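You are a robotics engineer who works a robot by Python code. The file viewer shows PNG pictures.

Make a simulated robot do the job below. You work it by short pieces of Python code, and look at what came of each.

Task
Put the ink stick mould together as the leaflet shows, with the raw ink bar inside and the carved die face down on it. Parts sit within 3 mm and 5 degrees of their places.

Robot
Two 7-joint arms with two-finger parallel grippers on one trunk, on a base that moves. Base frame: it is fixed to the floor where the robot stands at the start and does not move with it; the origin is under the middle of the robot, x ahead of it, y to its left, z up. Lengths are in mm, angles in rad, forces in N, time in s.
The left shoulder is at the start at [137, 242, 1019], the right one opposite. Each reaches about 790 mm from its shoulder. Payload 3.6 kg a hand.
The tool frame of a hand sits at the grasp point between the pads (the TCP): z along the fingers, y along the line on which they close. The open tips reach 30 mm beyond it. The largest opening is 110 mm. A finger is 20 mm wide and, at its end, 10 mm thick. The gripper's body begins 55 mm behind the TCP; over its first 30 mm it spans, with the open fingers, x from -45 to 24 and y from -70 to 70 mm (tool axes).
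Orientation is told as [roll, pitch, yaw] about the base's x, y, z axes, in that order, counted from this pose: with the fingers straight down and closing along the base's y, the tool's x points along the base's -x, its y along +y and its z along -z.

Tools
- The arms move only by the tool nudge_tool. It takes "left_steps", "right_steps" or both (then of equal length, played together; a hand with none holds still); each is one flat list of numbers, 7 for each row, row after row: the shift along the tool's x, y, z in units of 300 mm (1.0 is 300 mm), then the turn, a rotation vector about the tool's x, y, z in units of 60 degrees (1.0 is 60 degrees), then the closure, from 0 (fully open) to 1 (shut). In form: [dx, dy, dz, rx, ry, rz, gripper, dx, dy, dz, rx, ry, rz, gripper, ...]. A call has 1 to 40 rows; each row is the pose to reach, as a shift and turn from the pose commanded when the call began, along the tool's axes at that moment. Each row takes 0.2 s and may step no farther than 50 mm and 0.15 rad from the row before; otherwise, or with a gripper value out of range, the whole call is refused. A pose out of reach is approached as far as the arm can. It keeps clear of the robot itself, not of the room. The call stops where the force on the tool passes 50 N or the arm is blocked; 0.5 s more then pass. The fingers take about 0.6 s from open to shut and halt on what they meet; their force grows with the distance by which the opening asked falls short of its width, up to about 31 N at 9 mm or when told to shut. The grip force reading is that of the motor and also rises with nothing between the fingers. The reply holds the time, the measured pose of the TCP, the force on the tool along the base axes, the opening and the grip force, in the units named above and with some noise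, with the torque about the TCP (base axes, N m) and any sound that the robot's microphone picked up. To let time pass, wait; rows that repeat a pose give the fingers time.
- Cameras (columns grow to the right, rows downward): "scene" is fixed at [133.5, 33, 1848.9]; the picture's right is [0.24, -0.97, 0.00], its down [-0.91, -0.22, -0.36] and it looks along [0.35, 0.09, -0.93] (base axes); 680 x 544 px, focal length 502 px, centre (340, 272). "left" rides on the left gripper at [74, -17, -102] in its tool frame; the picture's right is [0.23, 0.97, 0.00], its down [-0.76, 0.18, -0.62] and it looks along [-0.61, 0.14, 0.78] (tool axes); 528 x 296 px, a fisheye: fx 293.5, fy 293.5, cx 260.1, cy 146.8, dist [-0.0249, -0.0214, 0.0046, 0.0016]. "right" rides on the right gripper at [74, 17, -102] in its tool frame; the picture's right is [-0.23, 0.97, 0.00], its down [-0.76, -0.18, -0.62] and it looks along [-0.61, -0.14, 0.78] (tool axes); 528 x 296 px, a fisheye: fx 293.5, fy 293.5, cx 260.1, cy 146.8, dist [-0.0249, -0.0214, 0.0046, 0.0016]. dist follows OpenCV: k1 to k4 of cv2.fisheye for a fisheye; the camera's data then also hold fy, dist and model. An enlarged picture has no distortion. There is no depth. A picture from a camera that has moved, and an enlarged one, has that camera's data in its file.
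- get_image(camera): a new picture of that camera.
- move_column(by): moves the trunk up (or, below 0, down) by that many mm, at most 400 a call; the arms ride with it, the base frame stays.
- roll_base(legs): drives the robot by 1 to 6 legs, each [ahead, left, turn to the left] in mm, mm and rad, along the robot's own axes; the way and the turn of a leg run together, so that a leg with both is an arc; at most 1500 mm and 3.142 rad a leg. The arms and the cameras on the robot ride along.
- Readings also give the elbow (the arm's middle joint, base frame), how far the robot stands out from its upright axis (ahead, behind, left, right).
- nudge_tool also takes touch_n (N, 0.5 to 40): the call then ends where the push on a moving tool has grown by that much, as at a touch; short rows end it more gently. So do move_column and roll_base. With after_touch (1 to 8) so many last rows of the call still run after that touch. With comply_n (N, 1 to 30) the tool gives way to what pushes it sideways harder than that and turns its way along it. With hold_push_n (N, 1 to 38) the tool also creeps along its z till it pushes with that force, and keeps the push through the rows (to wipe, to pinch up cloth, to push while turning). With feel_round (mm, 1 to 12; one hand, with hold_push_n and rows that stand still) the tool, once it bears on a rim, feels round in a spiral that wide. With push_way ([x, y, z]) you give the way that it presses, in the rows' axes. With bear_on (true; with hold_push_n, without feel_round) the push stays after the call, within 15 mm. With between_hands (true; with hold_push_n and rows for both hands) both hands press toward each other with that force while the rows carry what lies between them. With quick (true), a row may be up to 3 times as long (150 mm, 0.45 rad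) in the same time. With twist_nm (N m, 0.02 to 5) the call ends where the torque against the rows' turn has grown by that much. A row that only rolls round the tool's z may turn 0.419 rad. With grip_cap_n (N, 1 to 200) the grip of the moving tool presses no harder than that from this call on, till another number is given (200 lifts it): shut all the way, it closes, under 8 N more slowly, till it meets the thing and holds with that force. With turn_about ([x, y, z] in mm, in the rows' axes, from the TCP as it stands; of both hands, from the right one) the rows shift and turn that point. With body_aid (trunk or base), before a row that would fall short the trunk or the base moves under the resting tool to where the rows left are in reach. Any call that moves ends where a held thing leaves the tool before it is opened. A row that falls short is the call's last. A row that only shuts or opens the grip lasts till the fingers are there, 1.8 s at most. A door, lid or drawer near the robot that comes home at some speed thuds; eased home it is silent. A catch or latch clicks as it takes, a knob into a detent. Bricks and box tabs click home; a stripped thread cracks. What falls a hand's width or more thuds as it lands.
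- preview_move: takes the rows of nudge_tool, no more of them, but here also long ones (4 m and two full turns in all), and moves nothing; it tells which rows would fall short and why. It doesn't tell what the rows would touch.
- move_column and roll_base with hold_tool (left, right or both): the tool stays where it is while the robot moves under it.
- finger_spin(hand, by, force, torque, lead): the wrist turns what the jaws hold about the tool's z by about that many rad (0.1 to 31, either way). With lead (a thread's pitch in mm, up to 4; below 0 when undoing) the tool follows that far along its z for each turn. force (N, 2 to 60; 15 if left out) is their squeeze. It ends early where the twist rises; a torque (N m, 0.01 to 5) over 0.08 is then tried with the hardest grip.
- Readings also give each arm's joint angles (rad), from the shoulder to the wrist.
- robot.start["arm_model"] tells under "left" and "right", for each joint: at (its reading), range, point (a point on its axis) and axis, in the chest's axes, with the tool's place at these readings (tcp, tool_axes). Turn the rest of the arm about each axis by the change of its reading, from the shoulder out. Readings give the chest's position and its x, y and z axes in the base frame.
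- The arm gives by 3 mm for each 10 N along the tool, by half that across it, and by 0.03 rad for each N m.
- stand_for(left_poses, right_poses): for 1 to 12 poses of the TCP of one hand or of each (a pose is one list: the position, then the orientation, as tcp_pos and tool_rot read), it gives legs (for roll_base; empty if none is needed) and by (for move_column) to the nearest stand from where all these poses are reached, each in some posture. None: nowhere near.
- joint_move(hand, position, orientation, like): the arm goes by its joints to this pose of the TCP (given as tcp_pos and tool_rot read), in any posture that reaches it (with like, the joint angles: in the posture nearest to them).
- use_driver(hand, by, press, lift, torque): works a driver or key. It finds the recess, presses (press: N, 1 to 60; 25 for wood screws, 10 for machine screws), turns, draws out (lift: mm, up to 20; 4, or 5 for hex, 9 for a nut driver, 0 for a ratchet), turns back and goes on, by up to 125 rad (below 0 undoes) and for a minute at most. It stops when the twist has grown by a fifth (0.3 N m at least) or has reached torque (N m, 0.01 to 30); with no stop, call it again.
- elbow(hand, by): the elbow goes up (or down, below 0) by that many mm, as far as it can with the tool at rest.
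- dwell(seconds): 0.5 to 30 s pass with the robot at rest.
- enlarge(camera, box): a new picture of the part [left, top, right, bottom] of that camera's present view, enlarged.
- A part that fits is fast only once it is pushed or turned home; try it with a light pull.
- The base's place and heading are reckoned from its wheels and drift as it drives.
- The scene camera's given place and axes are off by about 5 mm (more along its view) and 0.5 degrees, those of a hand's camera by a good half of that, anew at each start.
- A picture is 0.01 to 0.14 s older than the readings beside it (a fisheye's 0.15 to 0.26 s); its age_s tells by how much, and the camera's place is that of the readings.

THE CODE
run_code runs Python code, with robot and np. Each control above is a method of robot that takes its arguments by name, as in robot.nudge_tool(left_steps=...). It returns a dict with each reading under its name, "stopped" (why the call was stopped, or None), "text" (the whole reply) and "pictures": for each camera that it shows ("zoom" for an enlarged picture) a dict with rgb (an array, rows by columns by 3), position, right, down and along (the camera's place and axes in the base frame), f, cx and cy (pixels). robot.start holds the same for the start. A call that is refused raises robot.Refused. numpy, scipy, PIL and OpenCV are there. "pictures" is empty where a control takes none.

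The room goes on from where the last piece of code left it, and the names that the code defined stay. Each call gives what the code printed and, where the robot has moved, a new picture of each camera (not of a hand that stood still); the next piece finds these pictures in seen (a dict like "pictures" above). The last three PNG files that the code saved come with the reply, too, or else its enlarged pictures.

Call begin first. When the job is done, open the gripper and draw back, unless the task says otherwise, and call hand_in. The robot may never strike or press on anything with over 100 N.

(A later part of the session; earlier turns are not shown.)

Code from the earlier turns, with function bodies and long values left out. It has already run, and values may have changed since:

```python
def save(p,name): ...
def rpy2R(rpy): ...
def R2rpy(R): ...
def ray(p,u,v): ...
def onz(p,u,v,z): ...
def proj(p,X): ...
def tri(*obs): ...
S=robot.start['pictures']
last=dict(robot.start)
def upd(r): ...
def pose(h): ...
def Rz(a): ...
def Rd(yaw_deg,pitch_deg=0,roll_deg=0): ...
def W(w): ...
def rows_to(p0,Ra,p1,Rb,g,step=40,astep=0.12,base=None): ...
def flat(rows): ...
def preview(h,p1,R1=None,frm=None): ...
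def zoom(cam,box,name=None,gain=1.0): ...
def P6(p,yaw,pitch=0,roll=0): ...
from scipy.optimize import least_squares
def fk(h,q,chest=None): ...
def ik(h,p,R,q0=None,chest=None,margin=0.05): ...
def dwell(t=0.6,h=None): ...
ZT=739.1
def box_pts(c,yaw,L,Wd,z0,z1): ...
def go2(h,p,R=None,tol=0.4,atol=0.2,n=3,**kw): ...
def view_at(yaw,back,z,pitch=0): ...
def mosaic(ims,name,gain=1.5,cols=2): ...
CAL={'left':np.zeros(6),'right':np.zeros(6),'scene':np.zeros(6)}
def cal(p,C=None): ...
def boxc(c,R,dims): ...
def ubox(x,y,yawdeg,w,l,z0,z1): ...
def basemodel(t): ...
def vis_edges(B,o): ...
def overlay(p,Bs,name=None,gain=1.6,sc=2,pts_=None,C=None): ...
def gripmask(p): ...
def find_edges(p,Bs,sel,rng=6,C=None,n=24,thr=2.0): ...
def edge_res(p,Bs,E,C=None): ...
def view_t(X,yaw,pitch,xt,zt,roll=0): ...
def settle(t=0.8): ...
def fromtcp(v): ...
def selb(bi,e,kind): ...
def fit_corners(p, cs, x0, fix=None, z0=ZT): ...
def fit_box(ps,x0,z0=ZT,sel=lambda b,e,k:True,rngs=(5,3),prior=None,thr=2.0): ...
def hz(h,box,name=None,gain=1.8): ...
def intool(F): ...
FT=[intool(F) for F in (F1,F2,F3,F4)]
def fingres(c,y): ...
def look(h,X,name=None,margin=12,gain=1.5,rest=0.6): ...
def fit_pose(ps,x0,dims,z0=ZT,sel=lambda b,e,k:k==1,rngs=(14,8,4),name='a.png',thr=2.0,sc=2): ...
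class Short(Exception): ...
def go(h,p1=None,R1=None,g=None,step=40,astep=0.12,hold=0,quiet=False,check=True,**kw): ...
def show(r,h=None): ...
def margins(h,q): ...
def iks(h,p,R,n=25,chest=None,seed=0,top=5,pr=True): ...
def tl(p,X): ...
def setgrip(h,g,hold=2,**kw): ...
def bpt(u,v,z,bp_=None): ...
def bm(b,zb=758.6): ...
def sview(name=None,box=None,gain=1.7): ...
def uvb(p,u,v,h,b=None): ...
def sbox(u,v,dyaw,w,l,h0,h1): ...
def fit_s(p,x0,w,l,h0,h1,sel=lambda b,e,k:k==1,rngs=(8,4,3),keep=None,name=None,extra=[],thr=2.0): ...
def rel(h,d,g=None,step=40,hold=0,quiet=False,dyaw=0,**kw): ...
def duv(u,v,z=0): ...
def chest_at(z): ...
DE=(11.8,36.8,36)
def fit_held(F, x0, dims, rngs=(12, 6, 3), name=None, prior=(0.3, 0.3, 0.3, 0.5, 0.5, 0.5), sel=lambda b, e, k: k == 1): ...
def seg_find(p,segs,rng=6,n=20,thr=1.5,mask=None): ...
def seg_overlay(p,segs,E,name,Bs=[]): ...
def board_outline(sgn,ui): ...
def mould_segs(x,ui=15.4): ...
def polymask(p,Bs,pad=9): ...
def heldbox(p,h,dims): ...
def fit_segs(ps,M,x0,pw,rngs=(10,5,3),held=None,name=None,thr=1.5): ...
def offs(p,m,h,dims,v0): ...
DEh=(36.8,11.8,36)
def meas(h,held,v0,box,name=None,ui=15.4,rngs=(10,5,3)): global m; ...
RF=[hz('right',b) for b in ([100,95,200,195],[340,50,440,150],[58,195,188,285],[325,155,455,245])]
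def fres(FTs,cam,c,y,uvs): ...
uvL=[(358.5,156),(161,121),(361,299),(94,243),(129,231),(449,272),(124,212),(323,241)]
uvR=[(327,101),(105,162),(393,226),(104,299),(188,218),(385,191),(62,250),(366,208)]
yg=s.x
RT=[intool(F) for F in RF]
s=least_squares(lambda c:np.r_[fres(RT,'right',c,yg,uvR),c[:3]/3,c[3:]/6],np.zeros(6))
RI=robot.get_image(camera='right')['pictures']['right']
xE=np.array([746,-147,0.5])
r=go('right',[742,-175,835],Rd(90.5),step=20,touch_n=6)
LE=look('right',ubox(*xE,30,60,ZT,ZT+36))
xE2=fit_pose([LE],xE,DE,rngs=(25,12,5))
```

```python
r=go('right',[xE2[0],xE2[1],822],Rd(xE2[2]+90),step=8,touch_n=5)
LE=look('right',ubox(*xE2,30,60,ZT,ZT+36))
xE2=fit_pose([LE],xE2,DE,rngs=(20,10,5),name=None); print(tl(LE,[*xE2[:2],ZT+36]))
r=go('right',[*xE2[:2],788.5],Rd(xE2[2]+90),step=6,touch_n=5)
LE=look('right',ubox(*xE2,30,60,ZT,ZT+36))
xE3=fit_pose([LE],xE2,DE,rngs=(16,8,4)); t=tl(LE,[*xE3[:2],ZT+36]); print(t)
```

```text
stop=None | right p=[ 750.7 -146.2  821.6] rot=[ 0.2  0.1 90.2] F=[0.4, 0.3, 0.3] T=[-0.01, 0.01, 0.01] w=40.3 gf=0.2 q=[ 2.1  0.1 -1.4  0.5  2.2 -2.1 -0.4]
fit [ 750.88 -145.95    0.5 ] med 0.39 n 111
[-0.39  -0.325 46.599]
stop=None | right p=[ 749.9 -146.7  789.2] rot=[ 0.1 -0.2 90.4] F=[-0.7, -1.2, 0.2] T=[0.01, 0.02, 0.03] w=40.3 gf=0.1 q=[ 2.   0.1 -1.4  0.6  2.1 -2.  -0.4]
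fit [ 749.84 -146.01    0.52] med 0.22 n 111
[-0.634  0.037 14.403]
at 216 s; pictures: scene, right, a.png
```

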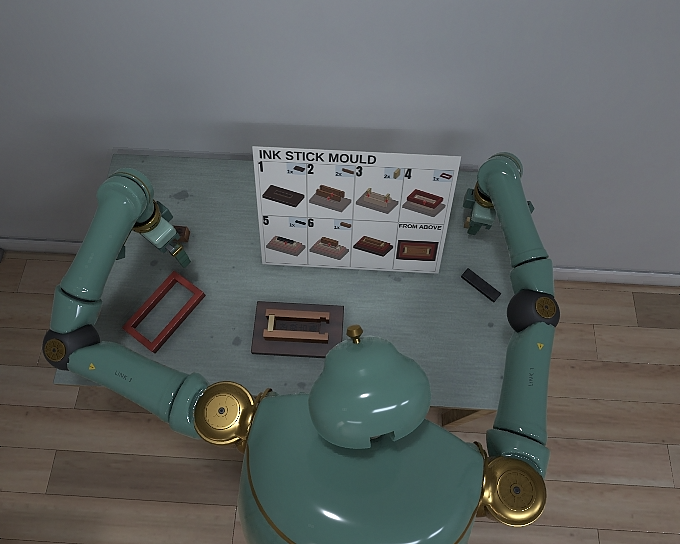

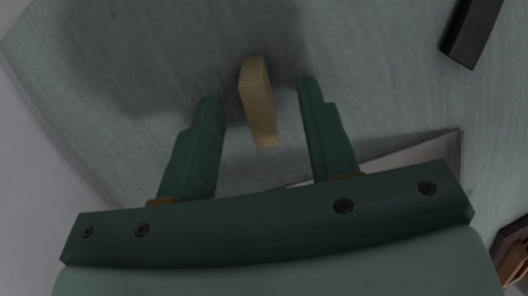

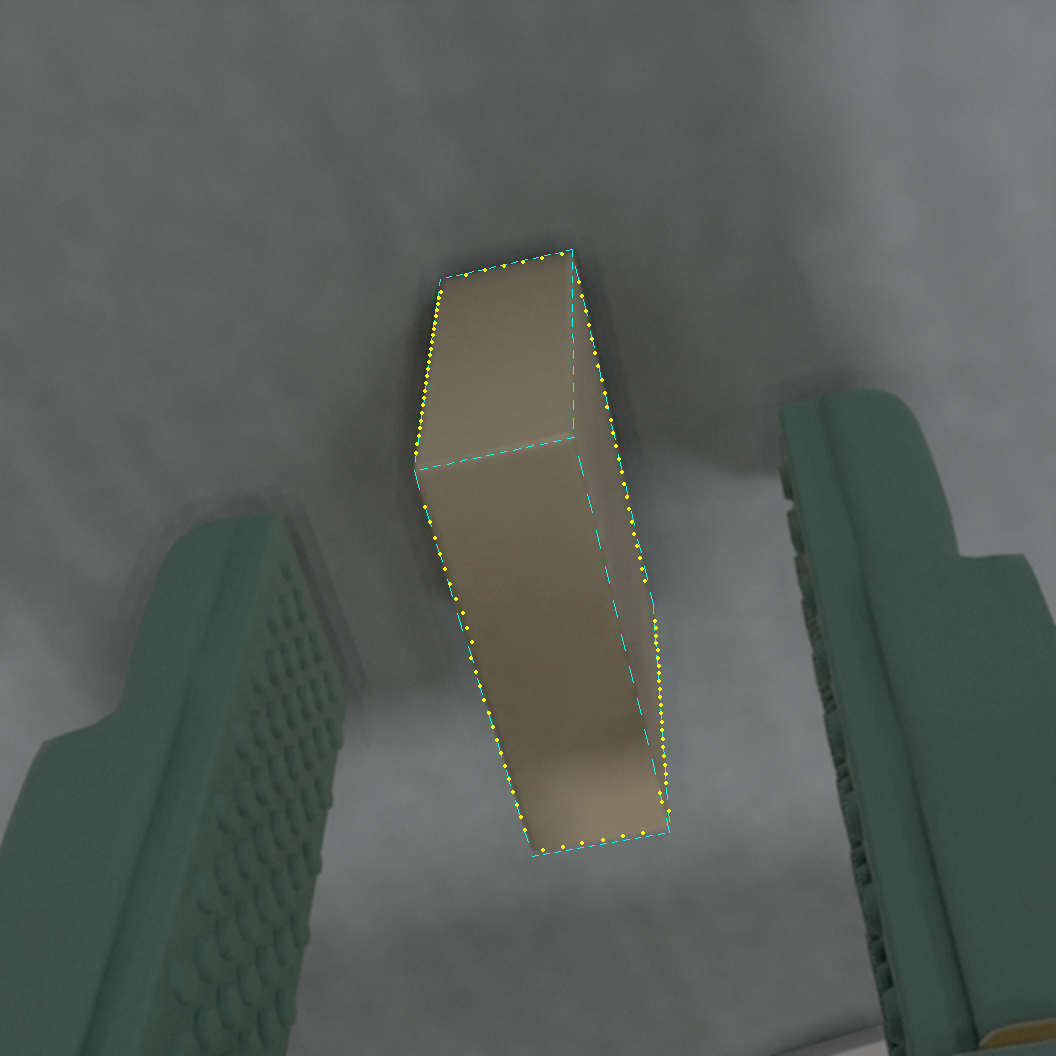

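```python
r=setgrip('right',W(19)); r=setgrip('right',1.0,grip_cap_n=20)
r=rel('right',[0,0,12],step=6); r=rel('right',[-15,-25,45],step=15); 
r=go('right',[560,-220,880],Rd(70),step=30); settle()
HE=fromtcp(hz('right',[205,35,315,165],None))
hE=fit_held(HE,[-0.5,0,32.5,0,0,0],DEh,prior=(0.3,1,2,3,2,3),name='b.png')
r=upd(robot.move_column(by=140,hold_tool='both')); show(r); print(r['chest position'],r['right_elbow'])
r=go('right',[450,-80,885],Rd(30),step=30)
preview('right',bpt(2.5,-56.5,880),Rd(10.8))
```

```text
stop=None | right p=[ 749.6 -146.9  789.6] rot=[ 0.1 -0.2 90.4] F=[0.2, 1.0, 0.6] T=[0.02, -0.04, 0.01] w=19.4 gf=0.0 q=[ 2.   0.1 -1.4  0.6  2.1 -2.1 -0.4]
stop=None | right p=[ 749.4 -146.6  789.7] rot=[-0.4 -0.1 90.5] F=[1.2, 0.4, 1.1] T=[-0.01, 0.03, 0.03] w=11.3 gf=20.7 q=[ 2.   0.1 -1.4  0.6  2.1 -2.  -0.4]
stop=None | right p=[ 750.7 -147.8  802.4] rot=[-0.2 -0.2 90.4] F=[0.7, -1.1, -0.5] T=[0.01, -0.02, 0.01] w=11.2 gf=20.7 q=[ 2.   0.1 -1.4  0.6  2.1 -2.1 -0.4]
stop=None | right p=[ 735.3 -170.5  847. ] rot=[-0.2 -0.2 90.5] F=[0.3, 0.5, -1.3] T=[0.0, -0.01, -0.01] w=11.2 gf=20.3 q=[ 2.1  0.2 -1.4  0.8  2.2 -2.2 -0.3]
stop=None | right p=[ 560.7 -220.7  879.5] rot=[ 0.1  0.3 70. ] F=[0.7, 0.8, -0.1] T=[0.02, 0.01, -0.01] w=11.2 gf=20.3 q=[ 2.3  0.8 -1.6  1.8  2.6 -2.2  0.6]
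held [-0.92 -0.23 33.33 -0.18 -0.4   0.05] med 0.08 125
stop=None | left p=[470.9 500.1 901.3] rot=[  0.    0.2 -25.2] F=[0.2, -0.1, 0.8] T=[0.0, 0.0, -0.04] w=109.9 gf=0.0 q=[ 1.5  1.4 -1.2  1.7  2.2 -2.   0.5] | right p=[ 558.6 -220.7  878.7] rot=[ 0.1  0.3 70.1] F=[-0.3, 0.2, -0.1] T=[0.01, -0.02, 0.01] w=11.2 gf=20.4 q=[ 1.8  0.7 -1.6  1.6  2.1 -1.9  0.3]
[86.2, 0.2, 1097.9] [355.4, -427.9, 1083.0]
stop=None | right p=[451.1 -80.6 887.1] rot=[ 0.  -0.3 30. ] F=[0.7, -0.1, 0.0] T=[0.01, 0.01, 0.0] w=11.2 gf=20.5 q=[ 1.9  0.5 -1.8  2.   2.1 -1.7  1.5]
every row is in reach
at 227 s; pictures: scene, right, b.png
```

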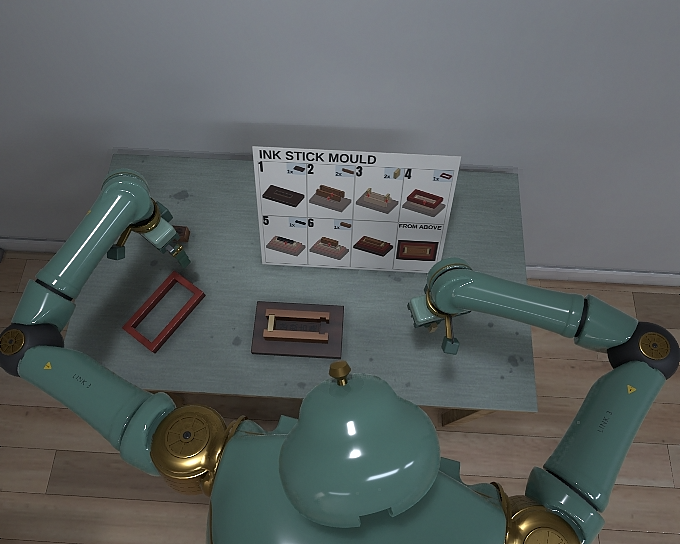

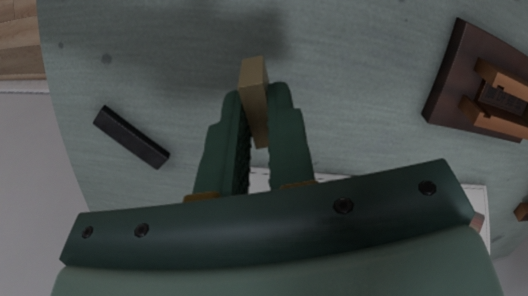

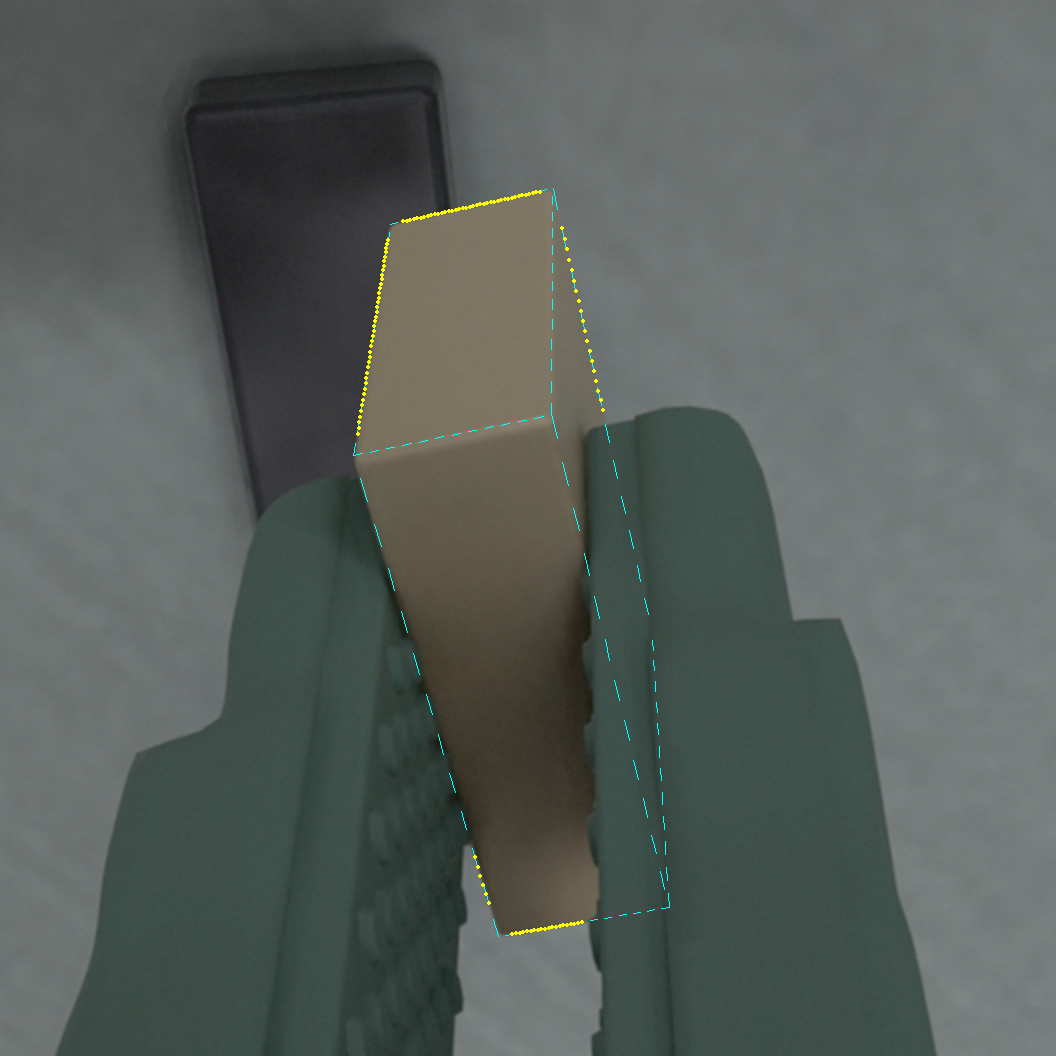

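```python
r=go('right',bpt(2.0,-56.5,880),Rd(10.8),step=30)
r=go('right',bpt(2.0,-56.5,853),Rd(10.8),step=8,touch_n=4)
m=np.array([394.5,194.5,10.8,794.3]); RBOX=[205,0,465,140]
o,t,a=meas('right',(hE,DEh),-56.5,RBOX,name='a.png',ui=15.2,rngs=(14,8,4,3))
```

```text
stop=None | right p=[405.1 139.5 880.7] rot=[ 0.1  0.1 10.5] F=[0.5, 0.5, -0.6] T=[0.01, 0.0, -0.01] w=11.2 gf=20.4 q=[ 2.  -0.2 -1.8  1.5  2.2 -1.6  1.9]
stop=None | right p=[405.2 140.1 853.5] rot=[ 0.2  0.2 10.6] F=[0.0, -0.1, -0.4] T=[0.02, -0.04, -0.01] w=11.2 gf=20.0 q=[ 1.9 -0.2 -1.8  1.5  2.2 -1.6  1.9]
segs [394.21 195.8   11.02 794.76] med 0.18 126
   bottom [ 1.16 -0.39  7.81] top [ 1.05 -0.64 43.81] yaw -0.36
at 231 s; pictures: scene, right, a.png
```

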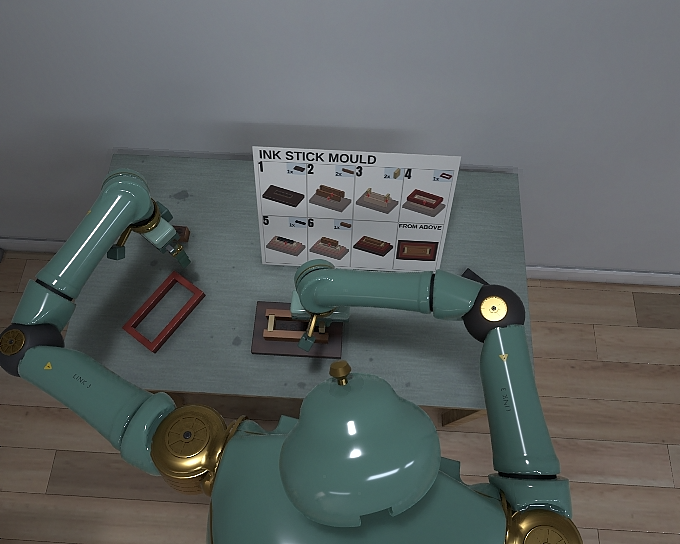

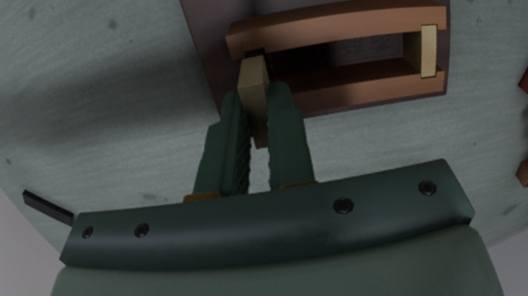

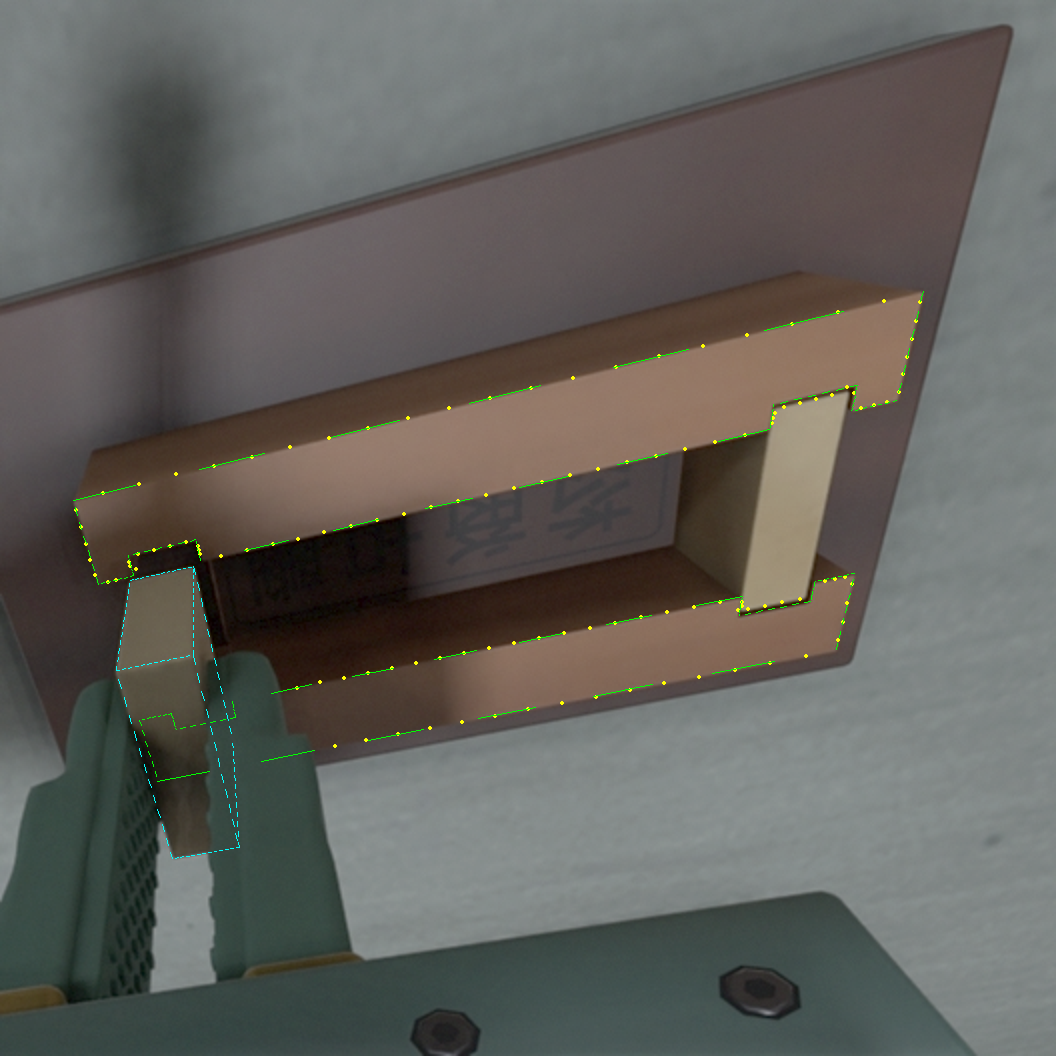

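```python
for hh in (5,3,1.3):
    r=rel('right',duv(-0.9*o[0],-0.9*o[1],min(0,hh-o[2])),step=1.5,hold=1,touch_n=3,dyaw=-0.7*a if hh==5 else 0)
    o,t,a=meas('right',(hE,DEh),-56.5,RBOX,name='a.png',ui=15.2)
```

```text
stop=None | right p=[403.9 139.2 850.8] rot=[ 0.1  0.2 11.1] F=[0.7, -0.2, 0.3] T=[0.03, 0.0, 0.05] w=11.2 gf=20.2 q=[ 1.9 -0.2 -1.8  1.5  2.2 -1.6  1.9]
segs [393.27 194.68  10.93 794.62] med 0.18 123
   bottom [ 0.76 -0.06  4.85] top [ 0.65 -0.24 40.85] yaw 0.07
stop=None | right p=[403.5 139.8 847.5] rot=[ 0.1  0.2 11.1] F=[0.1, 0.0, -0.8] T=[0.01, 0.01, -0.01] w=11.2 gf=20.4 q=[ 1.9 -0.2 -1.8  1.5  2.1 -1.6  1.9]
segs [393.48 195.24  10.92 793.18] med 0.18 121
   bottom [0.17 0.1  2.99] top [ 0.07 -0.08 38.99] yaw 0.09
stop=None | right p=[404.4 140.1 847.4] rot=[ 0.1  0.2 11.1] F=[-0.1, 0.3, -0.4] T=[-0.03, -0.02, 0.04] w=11.2 gf=20.2 q=[ 1.9 -0.2 -1.8  1.5  2.1 -1.6  1.9]
segs [394.75 195.52  10.91 794.75] med 0.2 117
   bottom [-0.28  0.21  1.42] top [-0.38  0.02 37.42] yaw 0.09
at 236 s; pictures: scene, right, a.png
```

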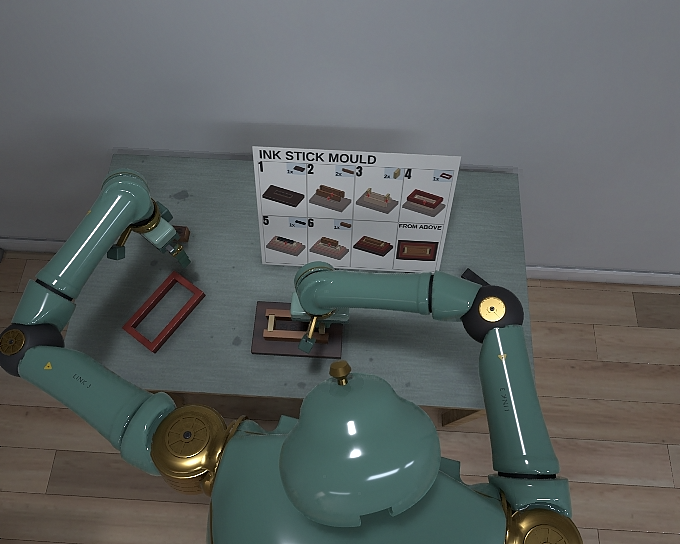

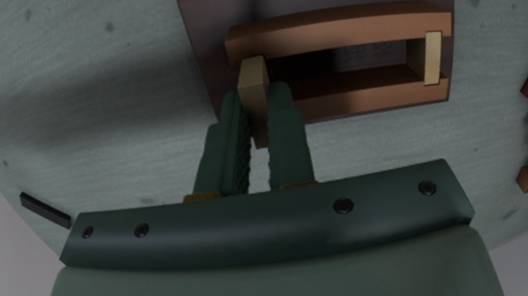

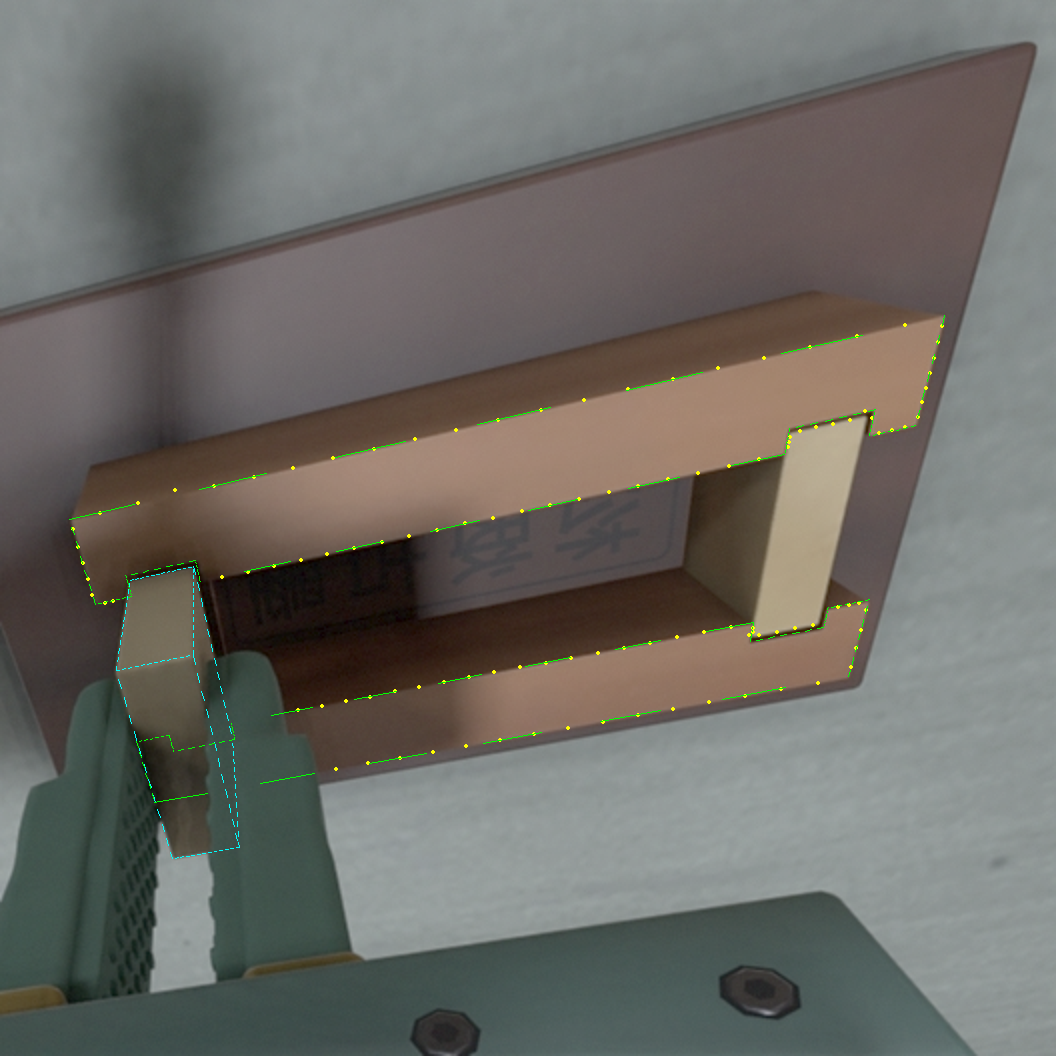

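```python
r=rel('right',duv(0.25,-0.15,-5),step=1,touch_n=3)
o,t,a=meas('right',(hE,DEh),-56.5,RBOX,name='a.png',ui=15.2)
if not r['stopped'] and o[2]<-2:
    r=rel('right',duv(-0.6*o[0],-0.4,-12),step=1.5,touch_n=3)
    o,t,a=meas('right',(hE,DEh),-56.5,RBOX,name='a.png',ui=15.2)
    S2=sview(); kp=lambda e:e[3][0]<200
    xa=fit_s(S2,[-23,0.8,0],15.7,138.8,0,35.5,keep=kp); xb=fit_s(S2,[23.7,0.8,0],15.7,138.8,0,35.5,keep=kp,name='b.png',extra=[sbox(*xa,15.7,138.8,0,35.5)])
```

```text
stop=None | right p=[403.5 139.5 841.5] rot=[ 0.1  0.2 11.1] F=[-0.8, 0.4, 0.2] T=[0.01, -0.03, 0.01] w=11.2 gf=20.0 q=[ 1.9 -0.2 -1.8  1.4  2.1 -1.5  1.9]
segs [393.2  194.35  10.98 794.16] med 0.15 120
   bottom [ 0.38  0.55 -3.99] top [ 0.28  0.36 32.01] yaw 0.02
stop=None | right p=[402.9 139.1 829.5] rot=[ 0.1  0.2 11.1] F=[-0.1, 0.0, -0.7] T=[0.0, 0.01, 0.01] w=11.2 gf=20.4 q=[ 1.9 -0.2 -1.9  1.4  2.1 -1.5  1.9]
segs [392.97 194.44  10.86 795.31] med 0.36 115
   bottom [  0.16   0.22 -17.14] top [ 0.06  0.03 18.86] yaw 0.14
scene fit u,v,yaw [-22.44  -0.46   0.26] med 0.22 47
scene fit u,v,yaw [23.3  -0.36  0.09] med 0.12 39
at 241 s; pictures: scene, right, a.png, b.png
```

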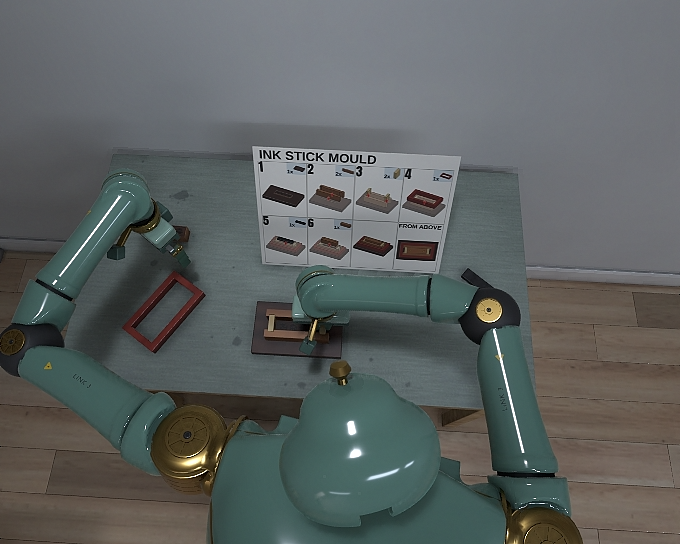

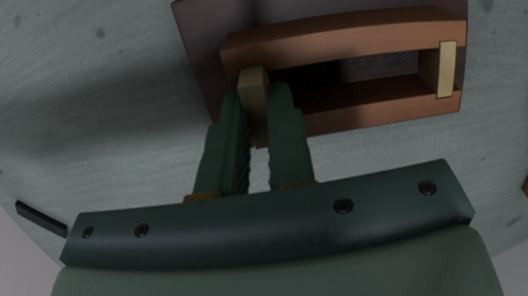

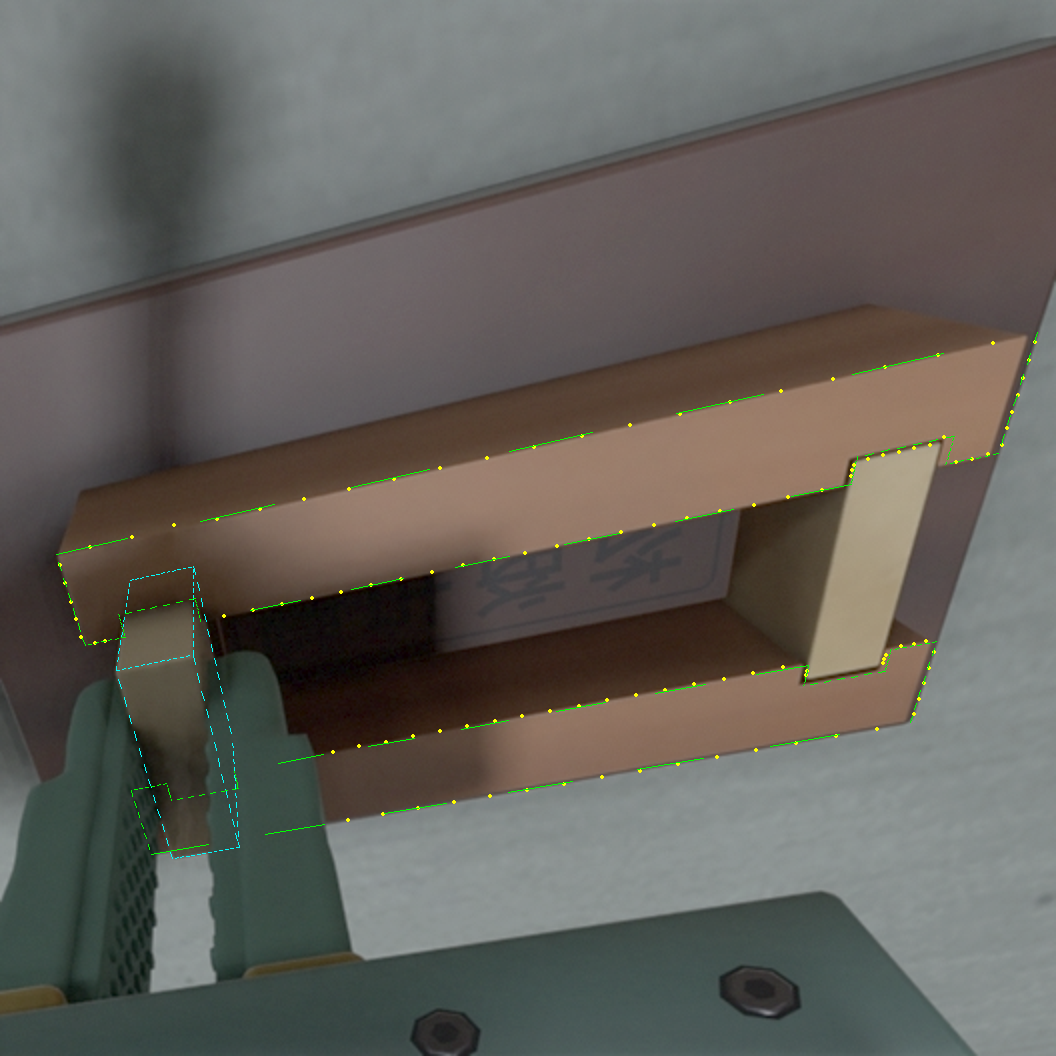

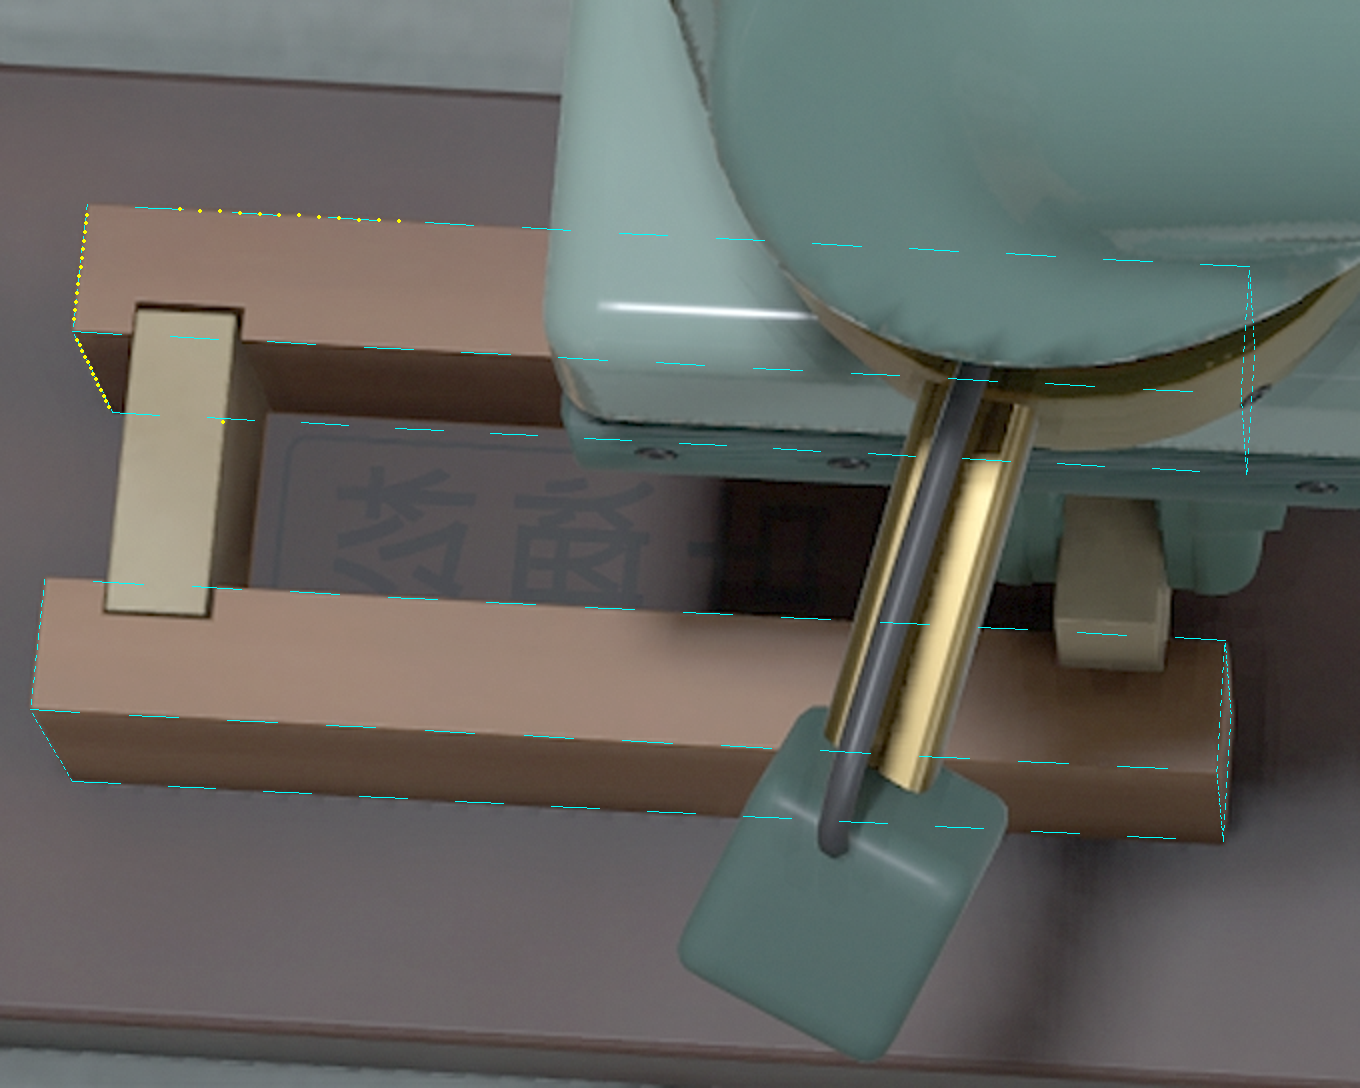

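```python
r=rel('right',duv(0,0.2,-9),step=1.5,touch_n=3)
r=rel('right',duv(0,0,-14),step=1,touch_n=3); dwell(0.6,'right')
o,t,a=meas('right',(hE,DEh),-56.5,RBOX,name='a.png',ui=15.1,rngs=(6,4,3))
```

```text
stop=None | right p=[404.9 139.3 820.3] rot=[ 0.1  0.2 11.1] F=[-1.3, -0.7, 0.2] T=[0.05, 0.0, -0.01] w=11.2 gf=20.2 q=[ 1.8 -0.2 -1.9  1.4  2.1 -1.5  1.9]
stop=stopped in row 14 (right hand): the force on the tool changed by as much as was asked; the | right p=[403.4 139.7 810. ] rot=[ 0.1  0.2 11.1] F=[0.9, -0.2, 1.8] T=[0.0, -0.04, -0.02] w=11.2 gf=20.7 q=[ 1.8 -0.2 -1.9  1.4  2.1 -1.5  1.9]
stop=None | right p=[403.4 139.8 810. ] rot=[ 0.1  0.2 11.1] F=[0.2, 0.3, 1.7] T=[0.01, -0.05, 0.0] w=11.2 gf=20.8 q=[ 1.8 -0.2 -1.9  1.4  2.1 -1.5  1.9]
segs [393.23 194.44  10.77 795.09] med 0.13 105
   bottom [  0.57   0.88 -36.42] top [ 0.43  0.69 -0.42] yaw 0.23
at 247 s; pictures: scene, right, a.png
```

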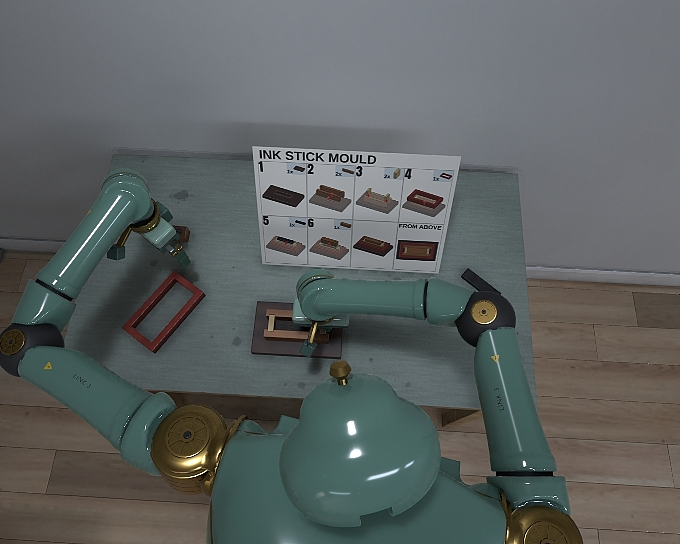

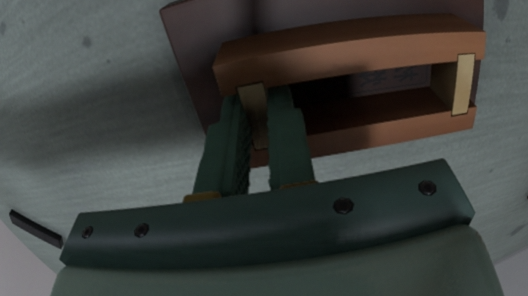

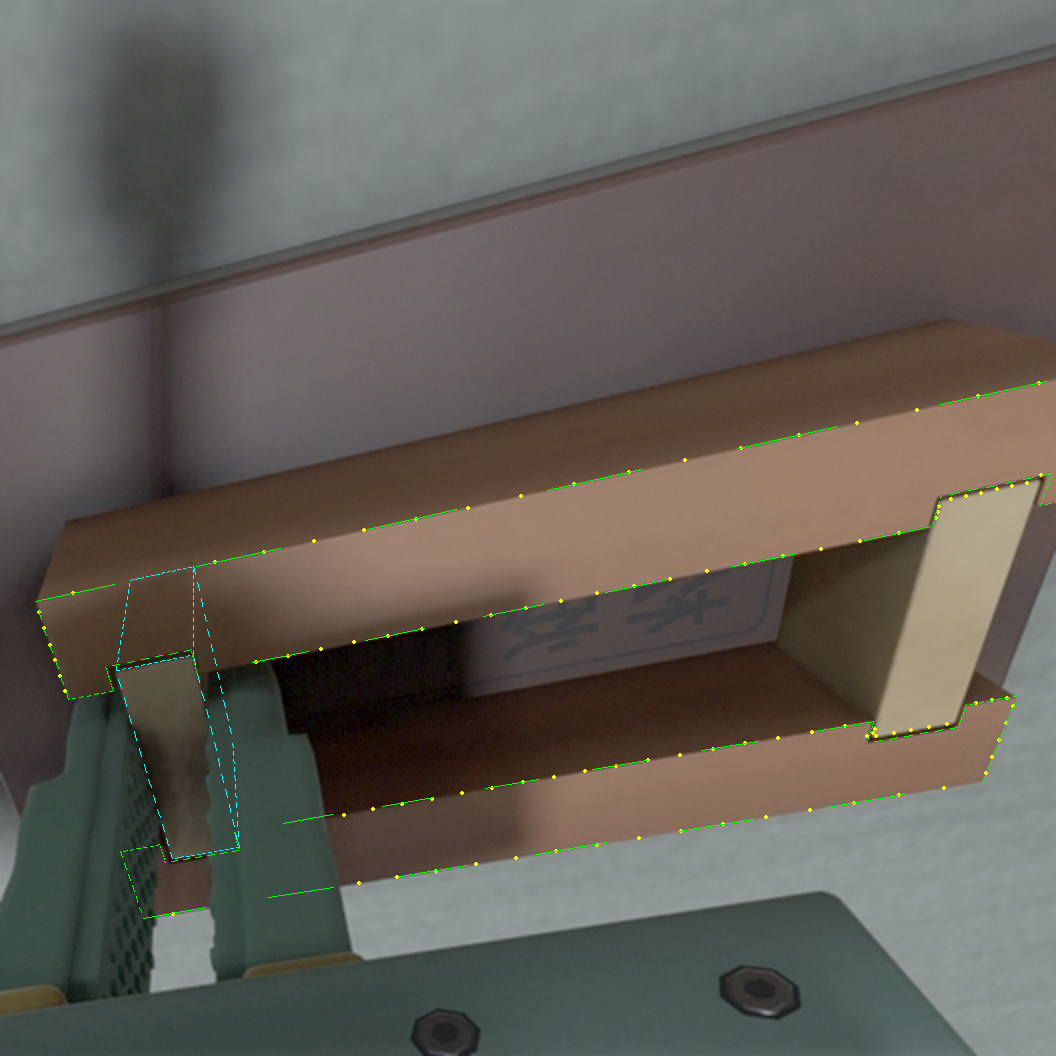

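```python
r=setgrip('right',W(23),hold=3)
r=rel('right',[0,0,28],step=7); r=rel('right',[0,0,45])
r=go('right',[470,-150,890],Rd(20),g=W(50)); settle()
S2=sview()
xa=fit_s(S2,[-23,0,0],15.7,138.8,0,35.5); xb=fit_s(S2,[23.7,0,0],15.7,138.8,0,35.5,name='b.png',extra=[sbox(*xa,15.7,138.8,0,35.5)])
xF=np.array([361,502.5,-22.1])
fx=Rz(np.radians(xF[2]))@[1,0,0]
r=go('left',np.r_[xF[:2],870]-45*fx,Rd(xF[2]),g=0.0)
LF=look('left',ubox(*xF,172,92,ZT,ZT+24),'a.png')
```

```text
stop=None | right p=[403.5 138.8 809.9] rot=[ 0.1  0.2 11.1] F=[-0.1, -0.3, -0.2] T=[0.01, -0.01, 0.02] w=23.0 gf=0.0 q=[ 1.8 -0.2 -1.9  1.4  2.1 -1.5  1.9]
stop=None | right p=[403.2 137.8 837.6] rot=[ 0.1  0.2 11.1] F=[0.6, 0.0, -0.2] T=[0.0, -0.01, -0.05] w=23.0 gf=0.1 q=[ 1.9 -0.2 -1.8  1.4  2.1 -1.5  1.9]
stop=None | right p=[404.5 139.4 881.5] rot=[ 0.1  0.2 11.1] F=[0.4, -0.3, -0.3] T=[0.0, -0.01, 0.01] w=23.0 gf=0.1 q=[ 2.  -0.2 -1.8  1.5  2.2 -1.6  1.9]
stop=None | right p=[ 469.  -151.4  891.8] rot=[ 0.2 -0.4 20.1] F=[0.3, 0.6, 0.2] T=[-0.01, -0.01, 0.02] w=50.2 gf=0.0 q=[ 2.   0.7 -1.8  2.   2.1 -1.7  1.4]
scene fit u,v,yaw [-22.74  -0.19  -0.06] med 0.33 135
scene fit u,v,yaw [23.27 -0.11  0.04] med 0.16 99
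stop=None | left p=[319.2 520.  872.1] rot=[  0.2  -0.2 -22. ] F=[0.5, 0.1, -0.6] T=[0.0, -0.02, -0.05] w=109.9 gf=0.1 q=[ 1.4  1.9 -1.4  2.1  2.1 -1.6  0.3]
at 255 s; pictures: scene, right, left, b.png, a.png
```

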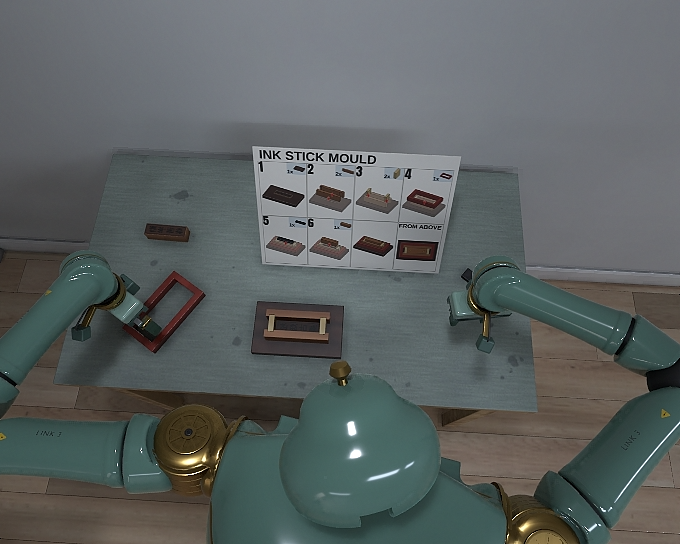

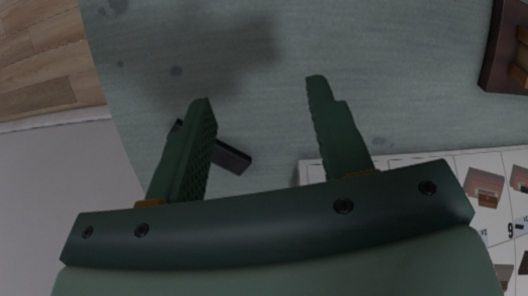

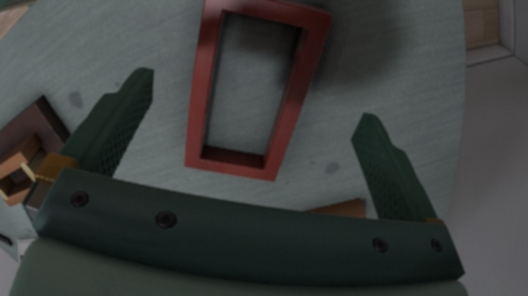

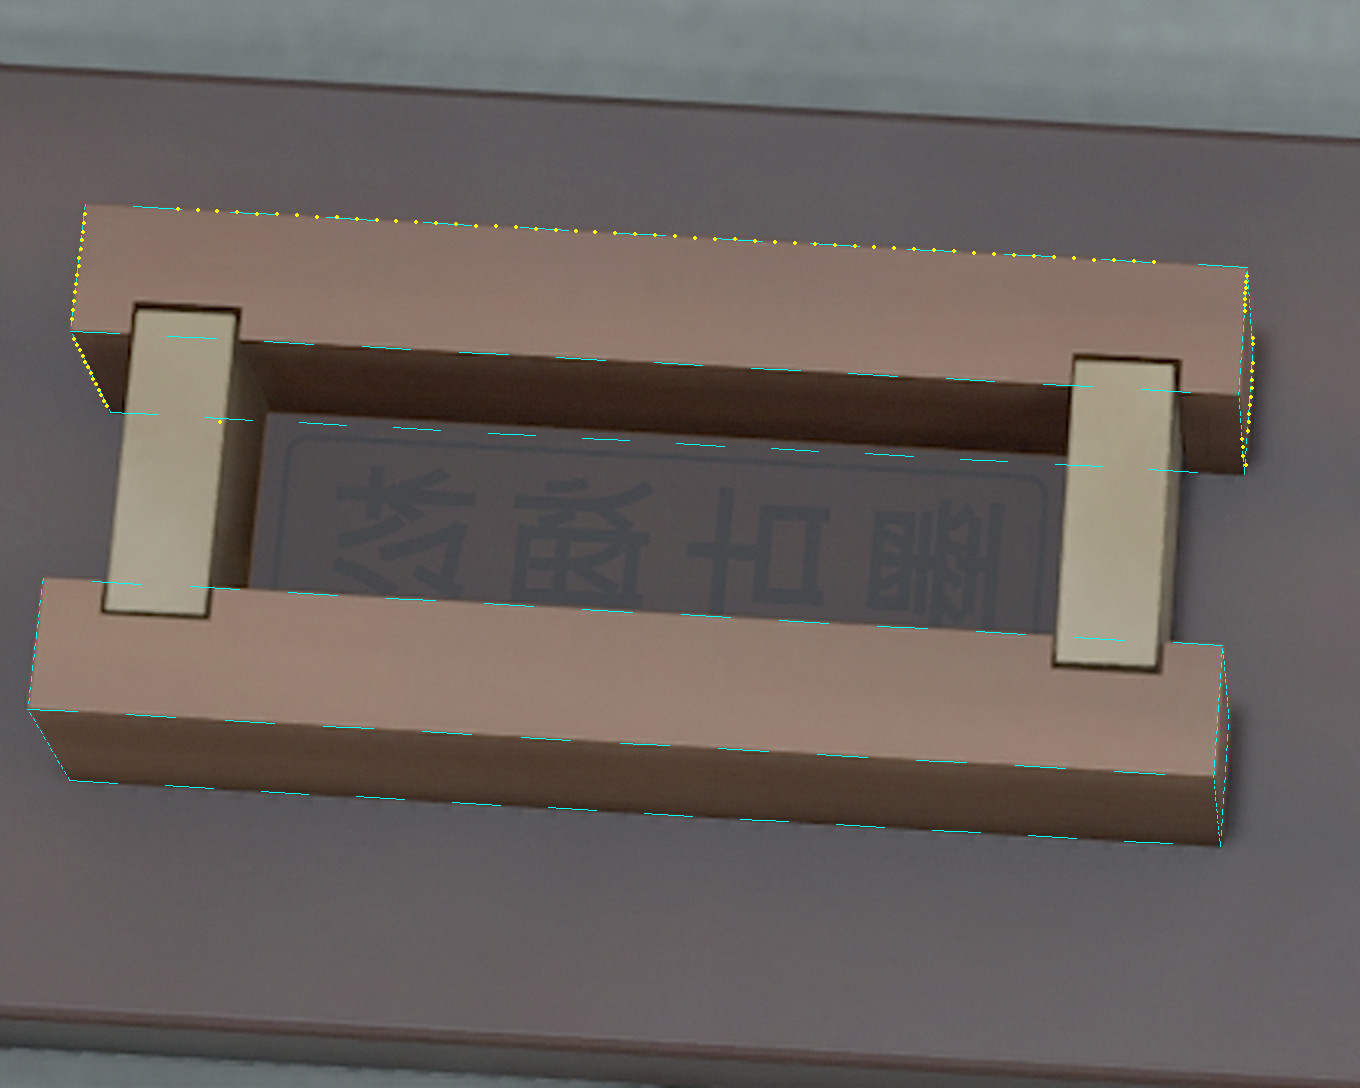

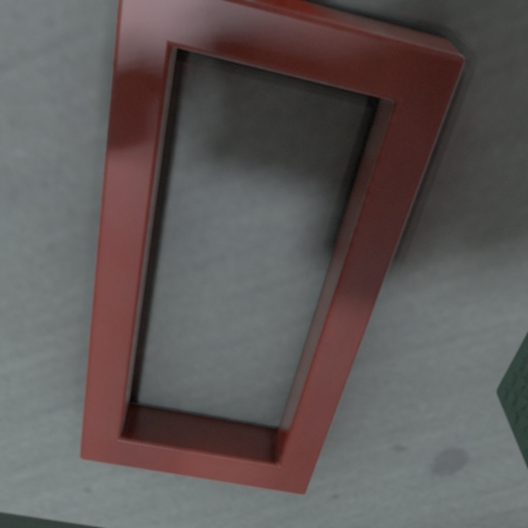

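```python
def rect(c,R,l,w,z):
    P=np.array([[-l/2,-w/2,z],[l/2,-w/2,z],[l/2,w/2,z],[-l/2,w/2,z]])@R.T+c
    return [np.array([P[i],P[(i+1)%4]]) for i in range(4)]
q=cal(LF); Rf=Rz(np.radians(xF[2]))
for n,uv,h in [('o',(464,57),24),('o',(80,458),24),('o',(306,494),24),('i',(168,41),24),('i',(397,100),24),('i',(119,438),24),('i',(279,464),24),('ib',(131,403),0),('ib',(281,428),0)]:
    print(n,(Rf.T@(onz(q,*uv,ZT+h)-[*xF[:2],0]))[:2].round(1))
def frame_segs(x):
    c=np.array([x[0],x[1],0]);R=Rz(np.radians(x[2]))
    return rect(c,R,x[3],x[4],ZT+24)+rect(c,R,x[5],x[6],ZT+24)
xf=fit_segs([LF],frame_segs,np.r_[xF,171.5,92,142,64],np.array([.05,.05,.05,.2,.2,.2,.2]),rngs=(10,5,3),name='a.png')
```

```text
o [-85.9  45.3]
o [ 84.9 -45.4]
o [84.1 47. ]
i [-71.8 -32.5]
i [-71.5  31.5]
i [ 70.8 -31.4]
i [70.1 32.1]
ib [ 72.3 -30.2]
ib [71.3 33.5]
segs [361.11 502.73 -21.94 169.32  92.37 141.72  62.14] med 0.19 149
at 255 s; pictures: a.png
```

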